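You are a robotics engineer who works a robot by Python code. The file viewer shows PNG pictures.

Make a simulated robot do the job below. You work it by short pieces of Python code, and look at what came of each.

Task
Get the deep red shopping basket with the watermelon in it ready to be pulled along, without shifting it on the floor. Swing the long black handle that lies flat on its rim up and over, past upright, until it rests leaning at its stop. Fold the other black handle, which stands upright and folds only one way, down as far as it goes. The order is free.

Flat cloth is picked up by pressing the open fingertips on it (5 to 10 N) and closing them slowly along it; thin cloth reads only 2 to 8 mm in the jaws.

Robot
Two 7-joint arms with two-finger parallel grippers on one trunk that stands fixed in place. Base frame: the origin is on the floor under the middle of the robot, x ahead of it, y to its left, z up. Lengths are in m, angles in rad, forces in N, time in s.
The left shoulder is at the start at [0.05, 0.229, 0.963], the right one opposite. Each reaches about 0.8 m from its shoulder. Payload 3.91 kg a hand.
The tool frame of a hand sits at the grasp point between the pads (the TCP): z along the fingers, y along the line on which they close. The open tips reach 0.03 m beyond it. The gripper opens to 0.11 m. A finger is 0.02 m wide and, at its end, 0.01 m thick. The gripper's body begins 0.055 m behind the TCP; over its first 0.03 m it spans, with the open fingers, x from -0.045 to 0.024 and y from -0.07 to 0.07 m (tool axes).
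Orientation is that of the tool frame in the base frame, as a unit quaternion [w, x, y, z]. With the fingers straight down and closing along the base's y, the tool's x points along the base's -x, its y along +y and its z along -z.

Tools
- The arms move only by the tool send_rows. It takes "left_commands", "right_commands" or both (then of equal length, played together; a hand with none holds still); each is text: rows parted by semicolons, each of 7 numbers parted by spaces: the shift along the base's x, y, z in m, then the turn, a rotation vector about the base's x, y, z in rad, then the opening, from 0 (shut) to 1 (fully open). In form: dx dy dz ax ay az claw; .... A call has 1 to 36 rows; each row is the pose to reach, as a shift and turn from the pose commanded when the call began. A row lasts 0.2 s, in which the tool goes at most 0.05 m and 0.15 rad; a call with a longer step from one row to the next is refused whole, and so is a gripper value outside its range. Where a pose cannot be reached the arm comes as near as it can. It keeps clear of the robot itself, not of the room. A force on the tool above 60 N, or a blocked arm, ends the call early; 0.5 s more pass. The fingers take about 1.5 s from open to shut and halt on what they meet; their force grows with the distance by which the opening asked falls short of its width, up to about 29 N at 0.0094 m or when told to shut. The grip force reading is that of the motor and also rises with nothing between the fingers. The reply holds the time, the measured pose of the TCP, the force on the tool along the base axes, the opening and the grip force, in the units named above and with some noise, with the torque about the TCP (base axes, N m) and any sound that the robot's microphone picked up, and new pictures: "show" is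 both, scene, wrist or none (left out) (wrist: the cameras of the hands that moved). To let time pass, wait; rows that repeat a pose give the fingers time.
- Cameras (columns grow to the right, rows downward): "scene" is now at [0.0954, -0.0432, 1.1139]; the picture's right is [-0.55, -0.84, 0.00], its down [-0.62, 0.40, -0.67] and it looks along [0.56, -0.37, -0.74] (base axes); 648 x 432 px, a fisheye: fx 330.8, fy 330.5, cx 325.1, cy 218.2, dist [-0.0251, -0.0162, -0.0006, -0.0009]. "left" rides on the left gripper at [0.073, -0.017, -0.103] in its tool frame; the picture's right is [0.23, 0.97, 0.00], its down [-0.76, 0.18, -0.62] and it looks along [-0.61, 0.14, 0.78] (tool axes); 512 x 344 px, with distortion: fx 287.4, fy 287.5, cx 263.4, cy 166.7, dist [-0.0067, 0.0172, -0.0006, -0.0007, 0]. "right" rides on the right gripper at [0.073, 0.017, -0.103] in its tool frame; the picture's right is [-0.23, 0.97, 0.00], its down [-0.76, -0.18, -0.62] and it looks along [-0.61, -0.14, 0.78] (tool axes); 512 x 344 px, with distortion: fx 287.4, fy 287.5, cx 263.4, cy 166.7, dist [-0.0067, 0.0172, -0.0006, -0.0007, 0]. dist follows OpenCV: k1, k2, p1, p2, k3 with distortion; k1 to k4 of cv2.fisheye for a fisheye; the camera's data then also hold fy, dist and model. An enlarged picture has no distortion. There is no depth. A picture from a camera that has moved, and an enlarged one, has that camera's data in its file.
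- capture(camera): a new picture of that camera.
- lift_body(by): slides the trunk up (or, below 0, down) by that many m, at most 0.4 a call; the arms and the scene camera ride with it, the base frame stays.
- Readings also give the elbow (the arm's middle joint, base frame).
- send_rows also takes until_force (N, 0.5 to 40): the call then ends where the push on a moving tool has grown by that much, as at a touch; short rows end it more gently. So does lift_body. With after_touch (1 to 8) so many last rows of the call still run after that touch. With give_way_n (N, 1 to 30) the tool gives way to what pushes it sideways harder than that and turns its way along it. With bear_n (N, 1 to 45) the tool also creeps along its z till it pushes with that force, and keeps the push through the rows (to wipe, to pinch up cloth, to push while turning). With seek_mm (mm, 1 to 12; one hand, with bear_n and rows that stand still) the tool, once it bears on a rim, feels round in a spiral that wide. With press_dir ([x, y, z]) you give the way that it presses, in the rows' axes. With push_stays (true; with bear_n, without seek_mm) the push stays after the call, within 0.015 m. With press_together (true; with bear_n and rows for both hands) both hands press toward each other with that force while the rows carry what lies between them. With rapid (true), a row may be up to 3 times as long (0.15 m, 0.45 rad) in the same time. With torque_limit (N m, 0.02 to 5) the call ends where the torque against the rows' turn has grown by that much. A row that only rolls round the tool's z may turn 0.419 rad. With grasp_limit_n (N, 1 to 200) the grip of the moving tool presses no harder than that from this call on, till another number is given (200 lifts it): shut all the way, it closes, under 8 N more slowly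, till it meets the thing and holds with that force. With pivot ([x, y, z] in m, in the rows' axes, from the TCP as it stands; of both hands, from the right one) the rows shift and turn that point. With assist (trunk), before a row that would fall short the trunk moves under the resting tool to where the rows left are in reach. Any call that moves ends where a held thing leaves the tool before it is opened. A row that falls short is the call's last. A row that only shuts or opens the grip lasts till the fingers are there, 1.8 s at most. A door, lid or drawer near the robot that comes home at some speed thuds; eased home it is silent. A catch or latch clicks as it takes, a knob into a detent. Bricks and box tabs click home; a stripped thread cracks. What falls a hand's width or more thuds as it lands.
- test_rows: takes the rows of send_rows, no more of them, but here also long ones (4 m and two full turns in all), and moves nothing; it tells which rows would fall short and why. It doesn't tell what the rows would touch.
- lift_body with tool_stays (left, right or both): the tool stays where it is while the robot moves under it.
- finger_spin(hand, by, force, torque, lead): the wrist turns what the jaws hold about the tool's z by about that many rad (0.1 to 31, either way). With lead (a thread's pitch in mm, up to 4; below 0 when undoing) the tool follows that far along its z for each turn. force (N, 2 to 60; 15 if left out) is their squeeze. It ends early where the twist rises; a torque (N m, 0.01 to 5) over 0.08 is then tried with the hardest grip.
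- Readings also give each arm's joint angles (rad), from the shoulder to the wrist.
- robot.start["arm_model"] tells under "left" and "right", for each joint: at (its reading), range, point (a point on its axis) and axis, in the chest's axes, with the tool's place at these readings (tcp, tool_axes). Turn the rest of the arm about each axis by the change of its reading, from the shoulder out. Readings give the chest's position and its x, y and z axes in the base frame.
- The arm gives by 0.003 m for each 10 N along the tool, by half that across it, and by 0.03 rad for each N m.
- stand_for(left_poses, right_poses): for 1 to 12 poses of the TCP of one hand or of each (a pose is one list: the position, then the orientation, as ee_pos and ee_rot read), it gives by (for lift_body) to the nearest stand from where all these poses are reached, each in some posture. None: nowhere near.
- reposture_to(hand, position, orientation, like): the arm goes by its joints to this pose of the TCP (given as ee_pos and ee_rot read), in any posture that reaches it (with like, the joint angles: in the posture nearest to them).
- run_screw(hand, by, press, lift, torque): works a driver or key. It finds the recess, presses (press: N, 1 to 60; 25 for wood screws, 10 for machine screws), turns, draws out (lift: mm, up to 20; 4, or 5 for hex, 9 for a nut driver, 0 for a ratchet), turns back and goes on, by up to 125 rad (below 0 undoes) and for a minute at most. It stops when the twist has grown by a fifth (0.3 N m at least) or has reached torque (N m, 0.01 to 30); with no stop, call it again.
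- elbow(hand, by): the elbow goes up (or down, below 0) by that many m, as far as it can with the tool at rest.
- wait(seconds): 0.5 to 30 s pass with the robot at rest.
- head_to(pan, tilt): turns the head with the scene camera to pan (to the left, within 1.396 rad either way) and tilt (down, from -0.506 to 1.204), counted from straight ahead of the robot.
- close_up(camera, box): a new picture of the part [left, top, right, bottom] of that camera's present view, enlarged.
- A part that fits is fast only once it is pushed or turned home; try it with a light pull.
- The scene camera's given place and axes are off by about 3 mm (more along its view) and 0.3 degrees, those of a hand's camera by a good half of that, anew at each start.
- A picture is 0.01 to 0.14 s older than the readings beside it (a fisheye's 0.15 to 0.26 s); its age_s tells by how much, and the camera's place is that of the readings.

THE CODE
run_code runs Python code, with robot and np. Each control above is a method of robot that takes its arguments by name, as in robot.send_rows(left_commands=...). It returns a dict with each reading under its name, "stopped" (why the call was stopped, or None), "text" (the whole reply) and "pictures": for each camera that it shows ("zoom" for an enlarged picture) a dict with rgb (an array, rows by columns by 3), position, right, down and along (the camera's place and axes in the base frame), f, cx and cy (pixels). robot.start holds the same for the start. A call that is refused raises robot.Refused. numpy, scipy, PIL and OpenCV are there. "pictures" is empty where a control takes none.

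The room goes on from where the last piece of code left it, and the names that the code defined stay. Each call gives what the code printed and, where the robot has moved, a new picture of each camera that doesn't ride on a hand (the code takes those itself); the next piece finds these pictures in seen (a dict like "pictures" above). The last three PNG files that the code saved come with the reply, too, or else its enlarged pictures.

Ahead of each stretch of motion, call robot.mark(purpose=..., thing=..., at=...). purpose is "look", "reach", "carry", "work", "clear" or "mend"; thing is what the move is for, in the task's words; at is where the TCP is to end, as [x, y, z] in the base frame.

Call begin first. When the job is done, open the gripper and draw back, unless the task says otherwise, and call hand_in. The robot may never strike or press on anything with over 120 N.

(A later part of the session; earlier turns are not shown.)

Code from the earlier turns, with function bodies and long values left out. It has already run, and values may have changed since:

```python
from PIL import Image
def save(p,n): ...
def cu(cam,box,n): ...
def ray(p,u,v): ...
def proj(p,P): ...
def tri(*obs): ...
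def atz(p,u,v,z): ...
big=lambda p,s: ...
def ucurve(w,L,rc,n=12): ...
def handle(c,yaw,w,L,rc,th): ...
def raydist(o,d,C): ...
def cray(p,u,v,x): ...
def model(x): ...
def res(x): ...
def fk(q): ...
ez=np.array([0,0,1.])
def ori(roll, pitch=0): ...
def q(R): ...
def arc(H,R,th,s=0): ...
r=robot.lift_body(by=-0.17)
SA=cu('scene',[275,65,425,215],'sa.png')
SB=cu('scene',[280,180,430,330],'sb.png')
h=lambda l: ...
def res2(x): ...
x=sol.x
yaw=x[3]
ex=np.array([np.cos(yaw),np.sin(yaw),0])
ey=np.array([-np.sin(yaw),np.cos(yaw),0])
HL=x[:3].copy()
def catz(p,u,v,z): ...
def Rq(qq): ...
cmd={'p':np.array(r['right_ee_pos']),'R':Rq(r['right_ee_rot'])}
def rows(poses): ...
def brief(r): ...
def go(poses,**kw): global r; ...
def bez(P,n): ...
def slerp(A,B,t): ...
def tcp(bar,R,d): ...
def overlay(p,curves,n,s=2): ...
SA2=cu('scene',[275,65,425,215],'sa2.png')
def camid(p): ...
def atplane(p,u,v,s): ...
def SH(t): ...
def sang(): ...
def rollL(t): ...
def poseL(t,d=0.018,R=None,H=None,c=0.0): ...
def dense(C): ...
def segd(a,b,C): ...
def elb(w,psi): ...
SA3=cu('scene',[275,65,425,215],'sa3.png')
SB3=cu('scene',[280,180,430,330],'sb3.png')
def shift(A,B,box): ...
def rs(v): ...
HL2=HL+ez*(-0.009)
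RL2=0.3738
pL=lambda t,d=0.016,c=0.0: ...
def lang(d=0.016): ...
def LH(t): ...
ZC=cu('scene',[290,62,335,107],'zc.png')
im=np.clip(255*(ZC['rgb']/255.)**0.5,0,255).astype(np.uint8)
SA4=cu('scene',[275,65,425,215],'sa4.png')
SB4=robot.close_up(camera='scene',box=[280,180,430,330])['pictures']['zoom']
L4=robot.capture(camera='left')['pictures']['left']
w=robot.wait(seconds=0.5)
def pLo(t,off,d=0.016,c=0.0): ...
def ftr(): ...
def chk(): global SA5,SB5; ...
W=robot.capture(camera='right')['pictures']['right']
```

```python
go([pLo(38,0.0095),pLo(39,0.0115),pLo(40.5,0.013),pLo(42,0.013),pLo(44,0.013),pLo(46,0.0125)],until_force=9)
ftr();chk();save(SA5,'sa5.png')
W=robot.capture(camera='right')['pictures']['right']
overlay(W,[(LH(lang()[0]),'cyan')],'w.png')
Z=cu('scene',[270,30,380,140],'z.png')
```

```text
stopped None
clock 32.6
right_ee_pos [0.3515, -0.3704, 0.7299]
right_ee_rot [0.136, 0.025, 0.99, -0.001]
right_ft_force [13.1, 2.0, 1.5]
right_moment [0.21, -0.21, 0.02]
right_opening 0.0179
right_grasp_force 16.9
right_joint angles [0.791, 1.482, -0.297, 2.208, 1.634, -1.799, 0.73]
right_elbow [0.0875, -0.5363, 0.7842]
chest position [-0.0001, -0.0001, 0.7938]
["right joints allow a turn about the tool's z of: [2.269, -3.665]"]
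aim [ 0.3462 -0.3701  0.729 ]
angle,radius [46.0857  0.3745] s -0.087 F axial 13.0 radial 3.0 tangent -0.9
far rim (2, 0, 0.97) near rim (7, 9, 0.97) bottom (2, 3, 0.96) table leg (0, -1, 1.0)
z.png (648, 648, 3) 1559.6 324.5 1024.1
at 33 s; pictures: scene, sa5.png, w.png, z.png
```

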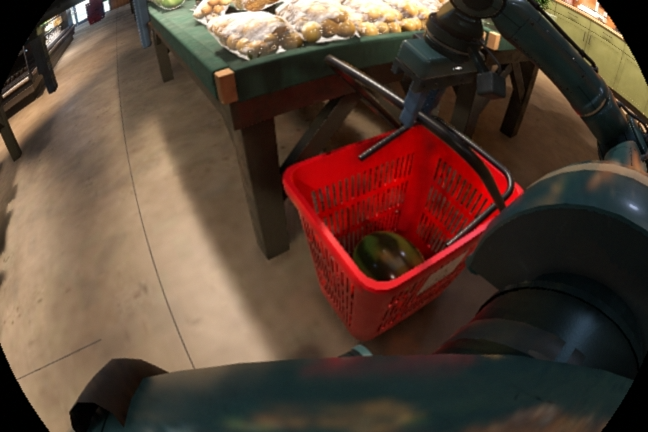

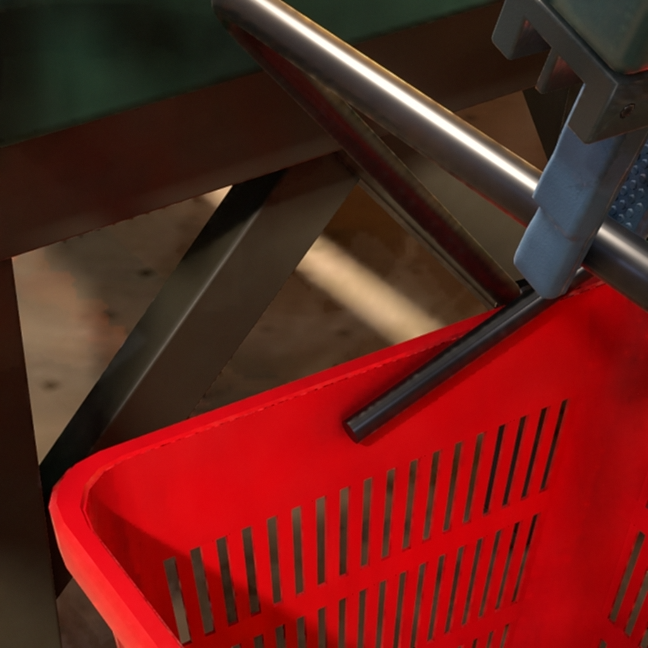

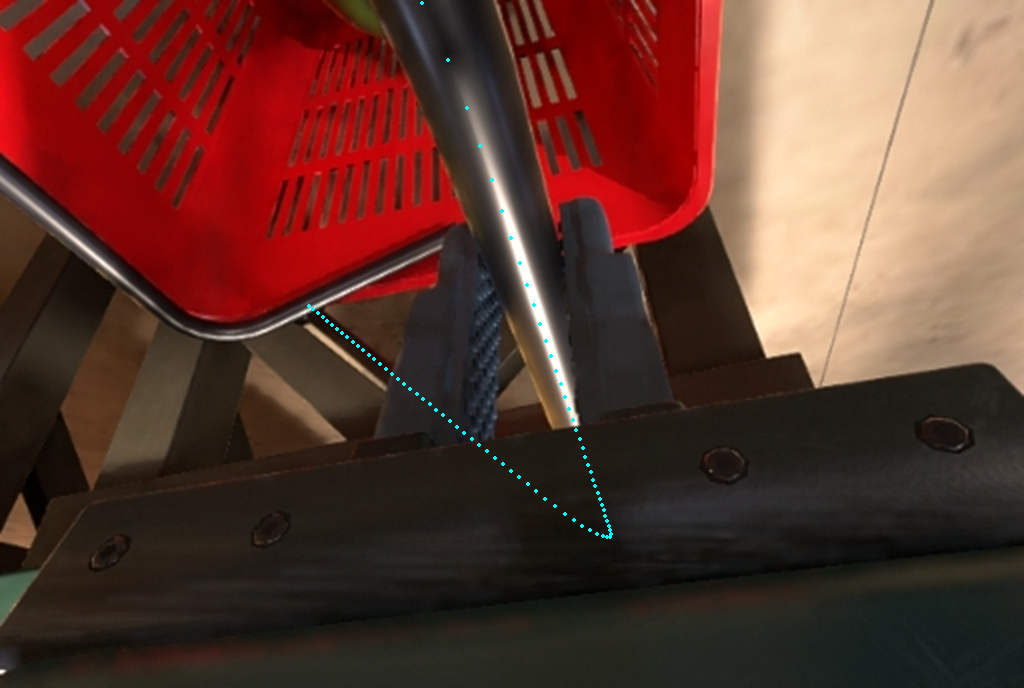

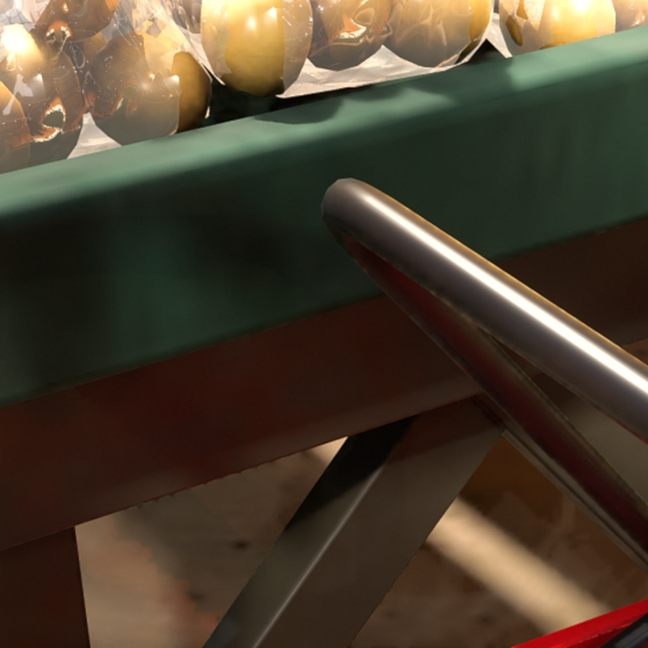

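```python
offf=lambda t:float(np.interp(t,[46,50,55,60,65,70,76],[0.0125,0.0115,0.0095,0.008,0.0055,0.003,0]))
go([pLo(t,offf(t),d=float(np.interp(t,[46,60,90],[0.016,0.0155,0.018]))) for t in (47.5,50,53,56.5,60,64,68,72,76,80,84,88,91,93)])
ftr();chk();save(SA5,'sa5.png')
W=robot.capture(camera='right')['pictures']['right']
overlay(W,[(LH(lang()[0]),'cyan')],'w.png')
```

```text
stopped None
clock 36.9
right_ee_pos [0.3424, -0.6477, 0.8326]
right_ee_rot [0.123, 0.012, 0.987, -0.105]
right_ft_force [-2.9, 1.8, 0.8]
right_moment [0.2, 0.02, 0.0]
right_opening 0.0179
right_grasp_force 17.0
right_joint angles [2.866, 1.503, -2.185, 1.349, 1.309, -1.958, -0.274]
right_elbow [0.0709, -0.5362, 0.8276]
chest position [-0.0006, -0.0002, 0.794]
["right joints allow a turn about the tool's z of: [3.142, -2.618]"]
aim [ 0.3437 -0.6472  0.8313]
angle,radius [93.1415  0.3733] s -0.0809 F axial -3.0 radial 0.7 tangent -1.7
far rim (0, 1, 0.99) near rim (1, 2, 0.98) bottom (0, 1, 0.98) table leg (0, 0, 0.99)
at 37 s; pictures: scene, sa5.png, w.png
```

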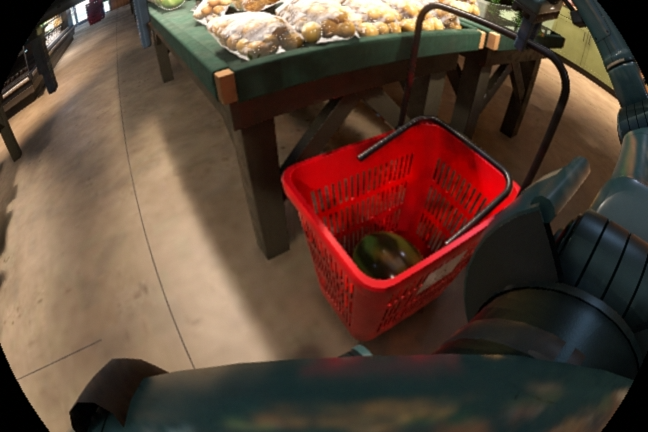

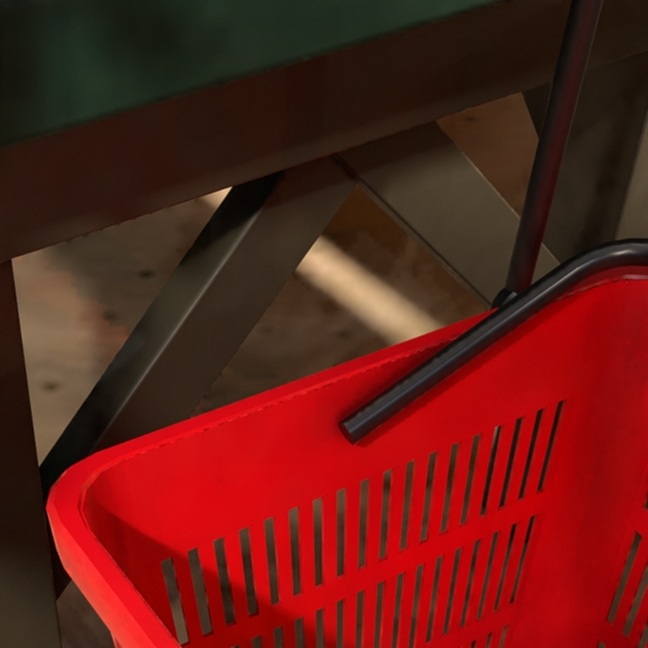

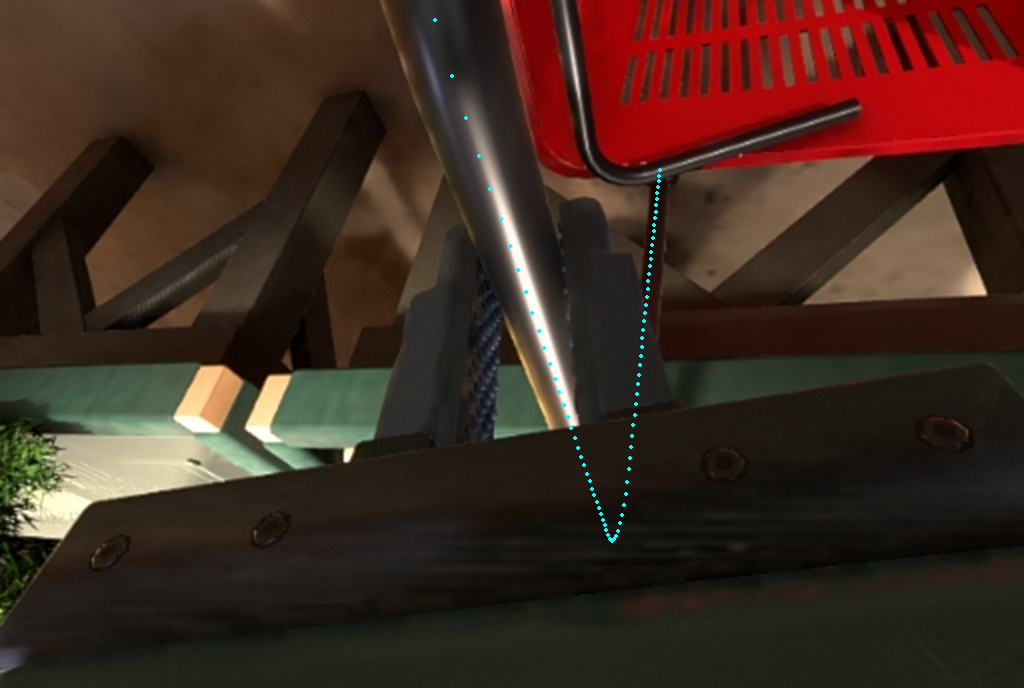

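```python
P=[pLo(t,0.001,d=0.019) for t in np.arange(96,151,3)]
print(robot.test_rows(right_commands=rows(P))['text'])
```

```text
every row is in reach
at 37 s; pictures: scene
```

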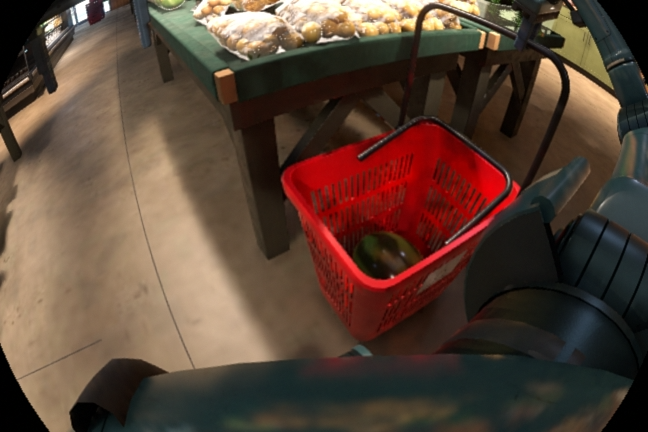

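```python
go(P[:12],until_force=7,grasp_limit_n=9)
ftr();chk()
W=robot.capture(camera='right')['pictures']['right']
overlay(W,[(LH(lang(0.019)[0]),'cyan')],'w.png')
```

```text
stopped stopped in row 11 (right hand): the force on the tool changed by as much as was asked; the commanded pose now lies on the row's line, as far along as the tool got
clock 45.7
right_ee_pos [0.3328, -0.8331, 0.7649]
right_ee_rot [0.112, -0.019, 0.936, -0.333]
right_ft_force [-0.5, 0.7, 0.1]
right_moment [-0.09, 0.01, 0.04]
right_opening 0.0178
right_grasp_force 9.4
right_joint angles [2.433, 1.56, -1.991, 1.007, 0.923, -1.349, -0.674]
right_elbow [0.0687, -0.5358, 0.8045]
chest position [-0.0005, 0.0008, 0.7918]
["right joints allow a turn about the tool's z of: [3.665, -2.269]", "stopped in row 11 (right hand): the force on the tool changed by as much as was asked; the commanded pose now lies on the row's line, as far along as the tool got"]
aim [ 0.3312 -0.8576  0.7448]
angle,radius [124.5427   0.3736] s -0.08 F axial -0.5 radial -0.3 tangent -0.6
far rim (0, 0, 0.99) near rim (2, 0, 0.98) bottom (1, 1, 0.99) table leg (0, -1, 0.99)
at 46 s; pictures: scene, w.png
```

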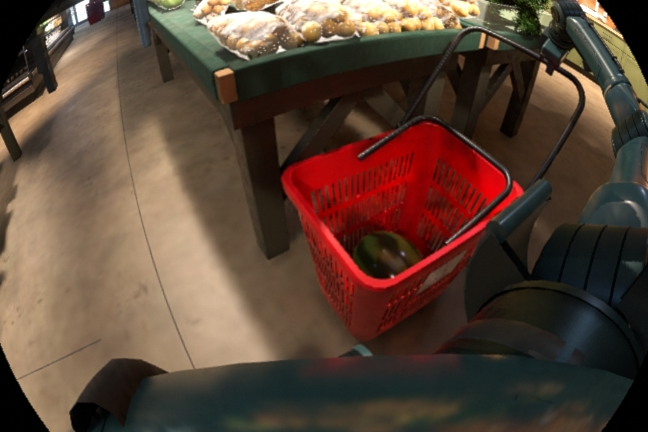

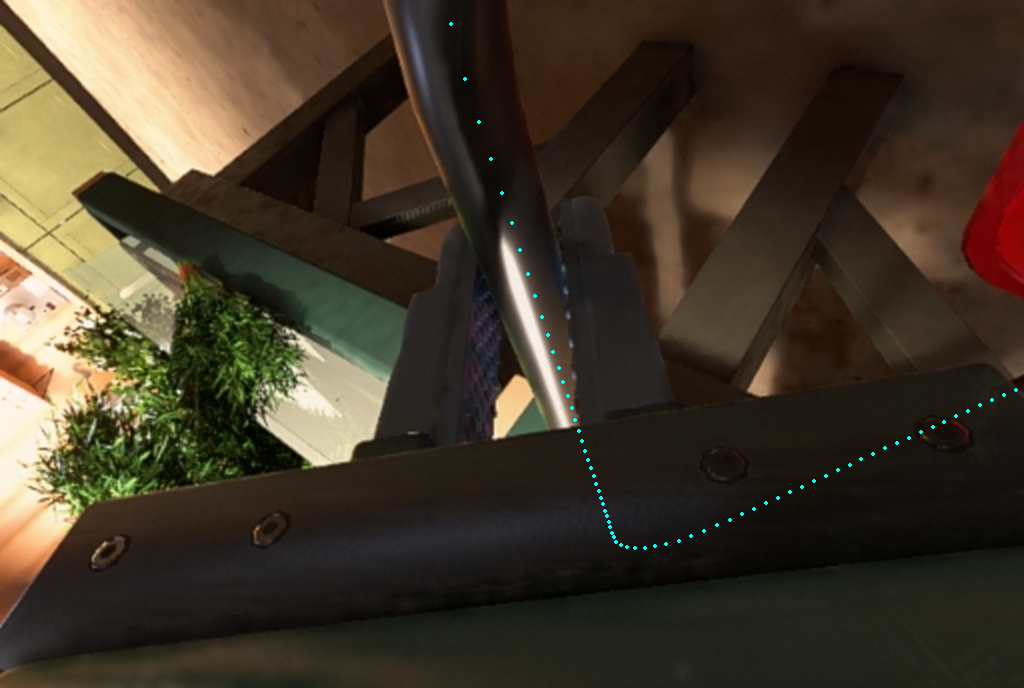

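```python
p0=cmd['p'].copy();Rs=cmd['R'];zt=Rs.apply([0,0,1])
ZB=robot.close_up(camera='scene',box=[380,10,610,240])['pictures']['zoom']
pe=p0-zt*0.14+np.array([-0.02,0.05,0.0])
pts,u=bez([p0,p0-zt*0.10,pe],8)
back=[(p,Rs,min(1,0.55+0.7*k)) for p,k in zip(pts,u)]
t=robot.test_rows(right_commands=rows(back))['text'];print(t)
if 'every row is in reach' in t:
    robot.mark(purpose='clear',thing='long black handle',at=pe.round(4).tolist())
    go([(p0,Rs,0.5)]+back)
    chk();print('vs start',shift(SA,SA5,(190,490,330,600)),shift(SA,SA5,(450,400,580,560)),shift(SB,SB5,(170,400,330,600)),shift(SB,SB5,(400,490,600,620)))
    print('short handle',shift(SA2,SA5,(540,235,620,300)))
    ZE=cu('scene',[380,10,610,240],'ze.png');save(ZB,'zb.png')
    ZF=cu('scene',[250,10,610,360],'zf.png')
```

```text
every row is in reach
stopped None
clock 48.3
right_ee_pos [0.282, -0.6929, 0.8739]
right_ee_rot [0.113, -0.019, 0.936, -0.332]
right_ft_force [-0.1, -0.1, -0.8]
right_moment [0.0, -0.02, -0.01]
right_opening 0.1099
right_grasp_force 0.1
right_joint angles [2.553, 1.653, -1.676, 1.6, 0.787, -1.986, -0.574]
right_elbow [0.0509, -0.5421, 0.7856]
chest position [-0.0005, 0.0008, 0.7918]
["right joints allow a turn about the tool's z of: [3.491, -2.443]"]
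aim [ 0.2817 -0.6964  0.8703]
far rim (0, 0, 0.99) near rim (2, 0, 0.98) bottom (1, 1, 0.99) table leg (0, -1, 0.99)
vs start (-24, 5, 0.84) (0, 0, 0.96) (1, 3, 0.96) (1, 1, 0.97)
short handle (1, -1, 0.84)
ze.png (648, 648, 3) 289.4 27.2 620.4
zf.png (648, 648, 3) 227.5 159.9 487.7
at 48 s; pictures: scene, ze.png, zb.png, zf.png
```

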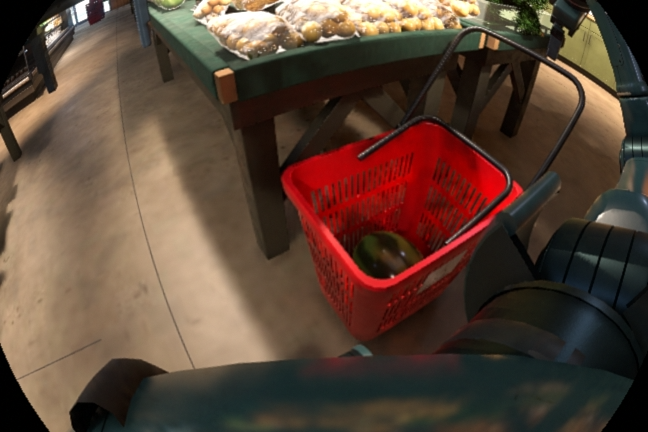

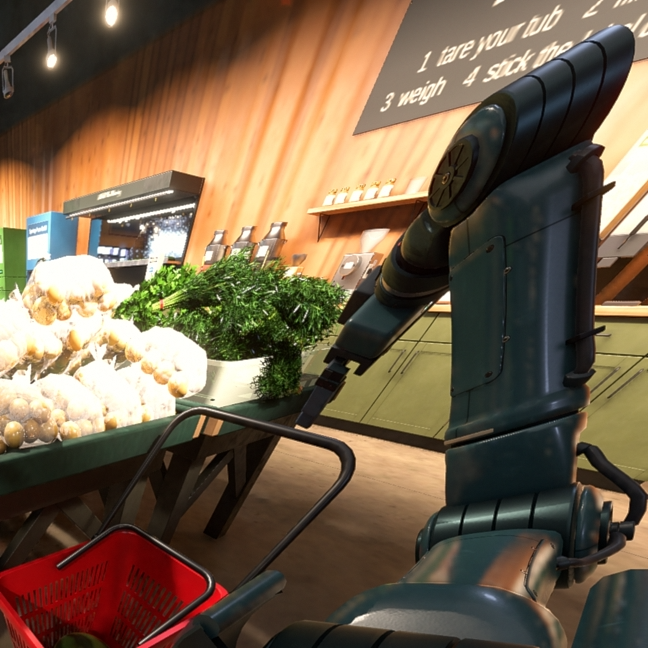

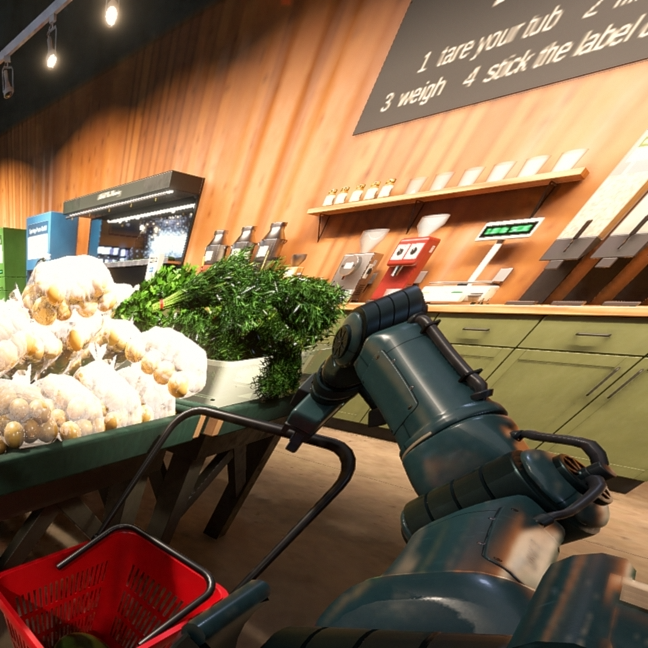

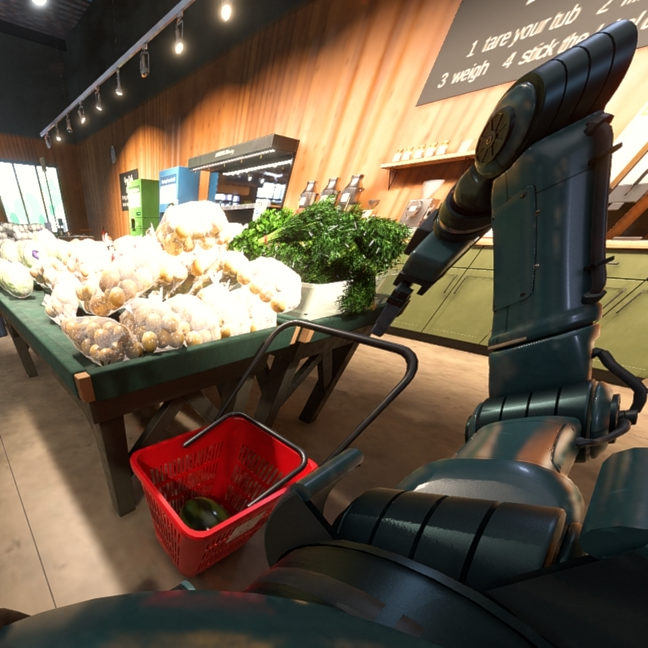

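```python
W=robot.capture(camera='right')['pictures']['right']
overlay(W,[(LH(124.2),'cyan'),(np.array([[0.641,-0.6,0.657],[0.641,-1.1,0.657]]),'yellow')],'w.png')
Z=cu('scene',[425,5,505,85],'z.png')
C=dense(LH(124.2));print('max x of handle at table height',(C[C[:,2]>0.64][:,0].max()+0.009).round(3), C[:,1].min())
print('hand to handle',np.linalg.norm(C-np.array(r['right_ee_pos']),axis=1).min())
Image.fromarray(np.hstack([SA['rgb'],SA5['rgb']])).save('cmp.png')
```

```text
z.png (648, 648, 3) 1412.3 -449.4 1276.3
max x of handle at table height 0.624 -0.8519714983308762
hand to handle 0.18623370666062114
at 48 s; pictures: w.png, z.png, cmp.png
```

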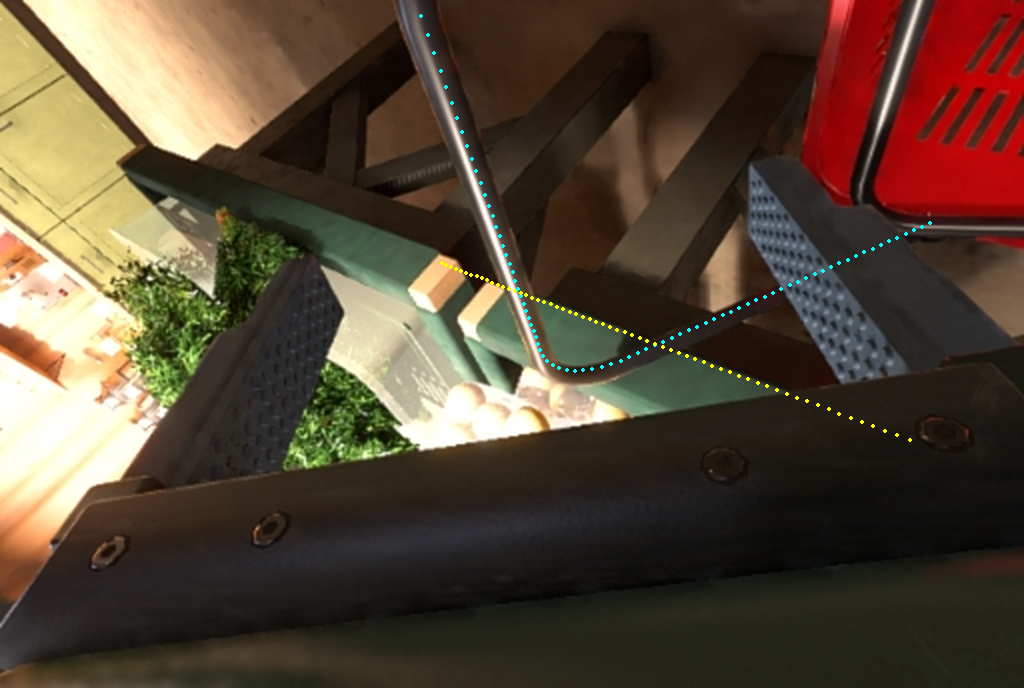

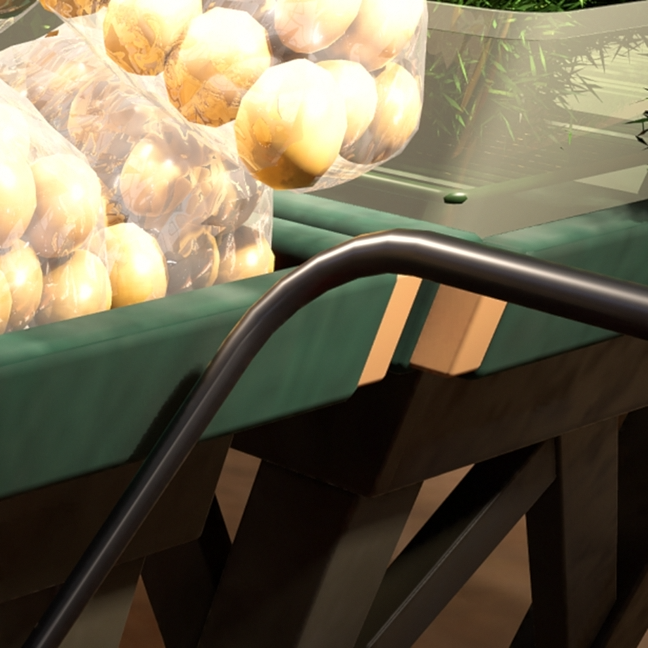

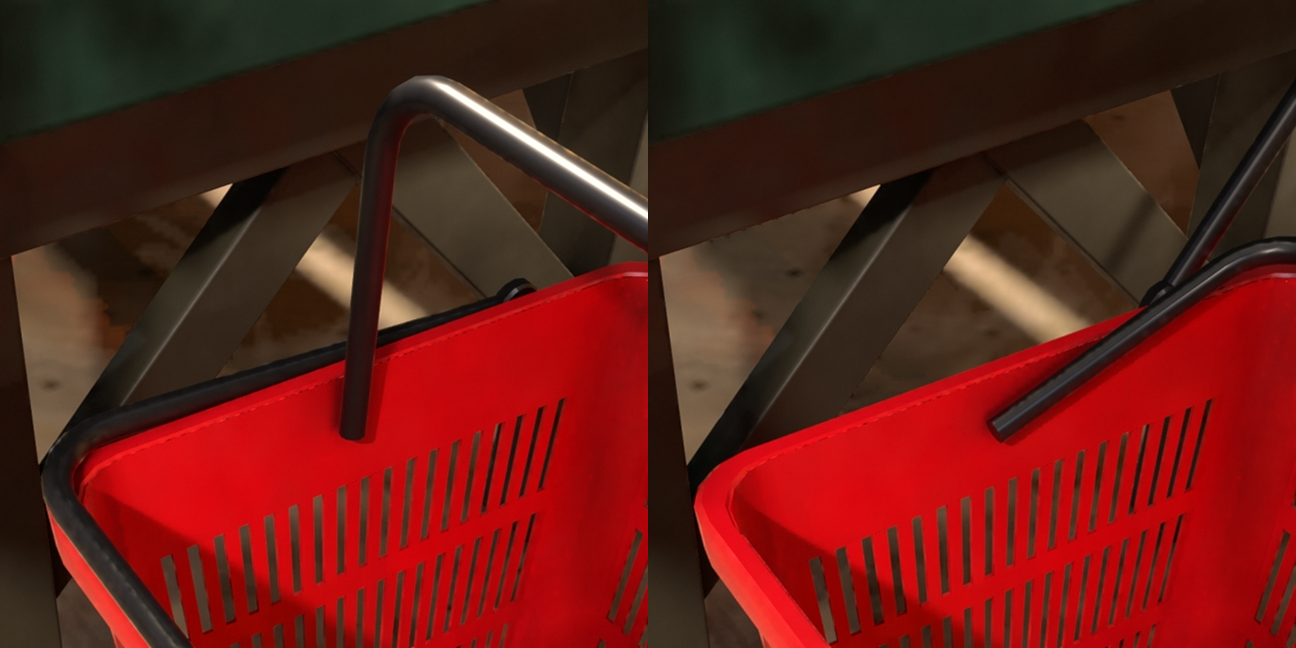

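Request:
hand_in()

```text
Handed in.
```

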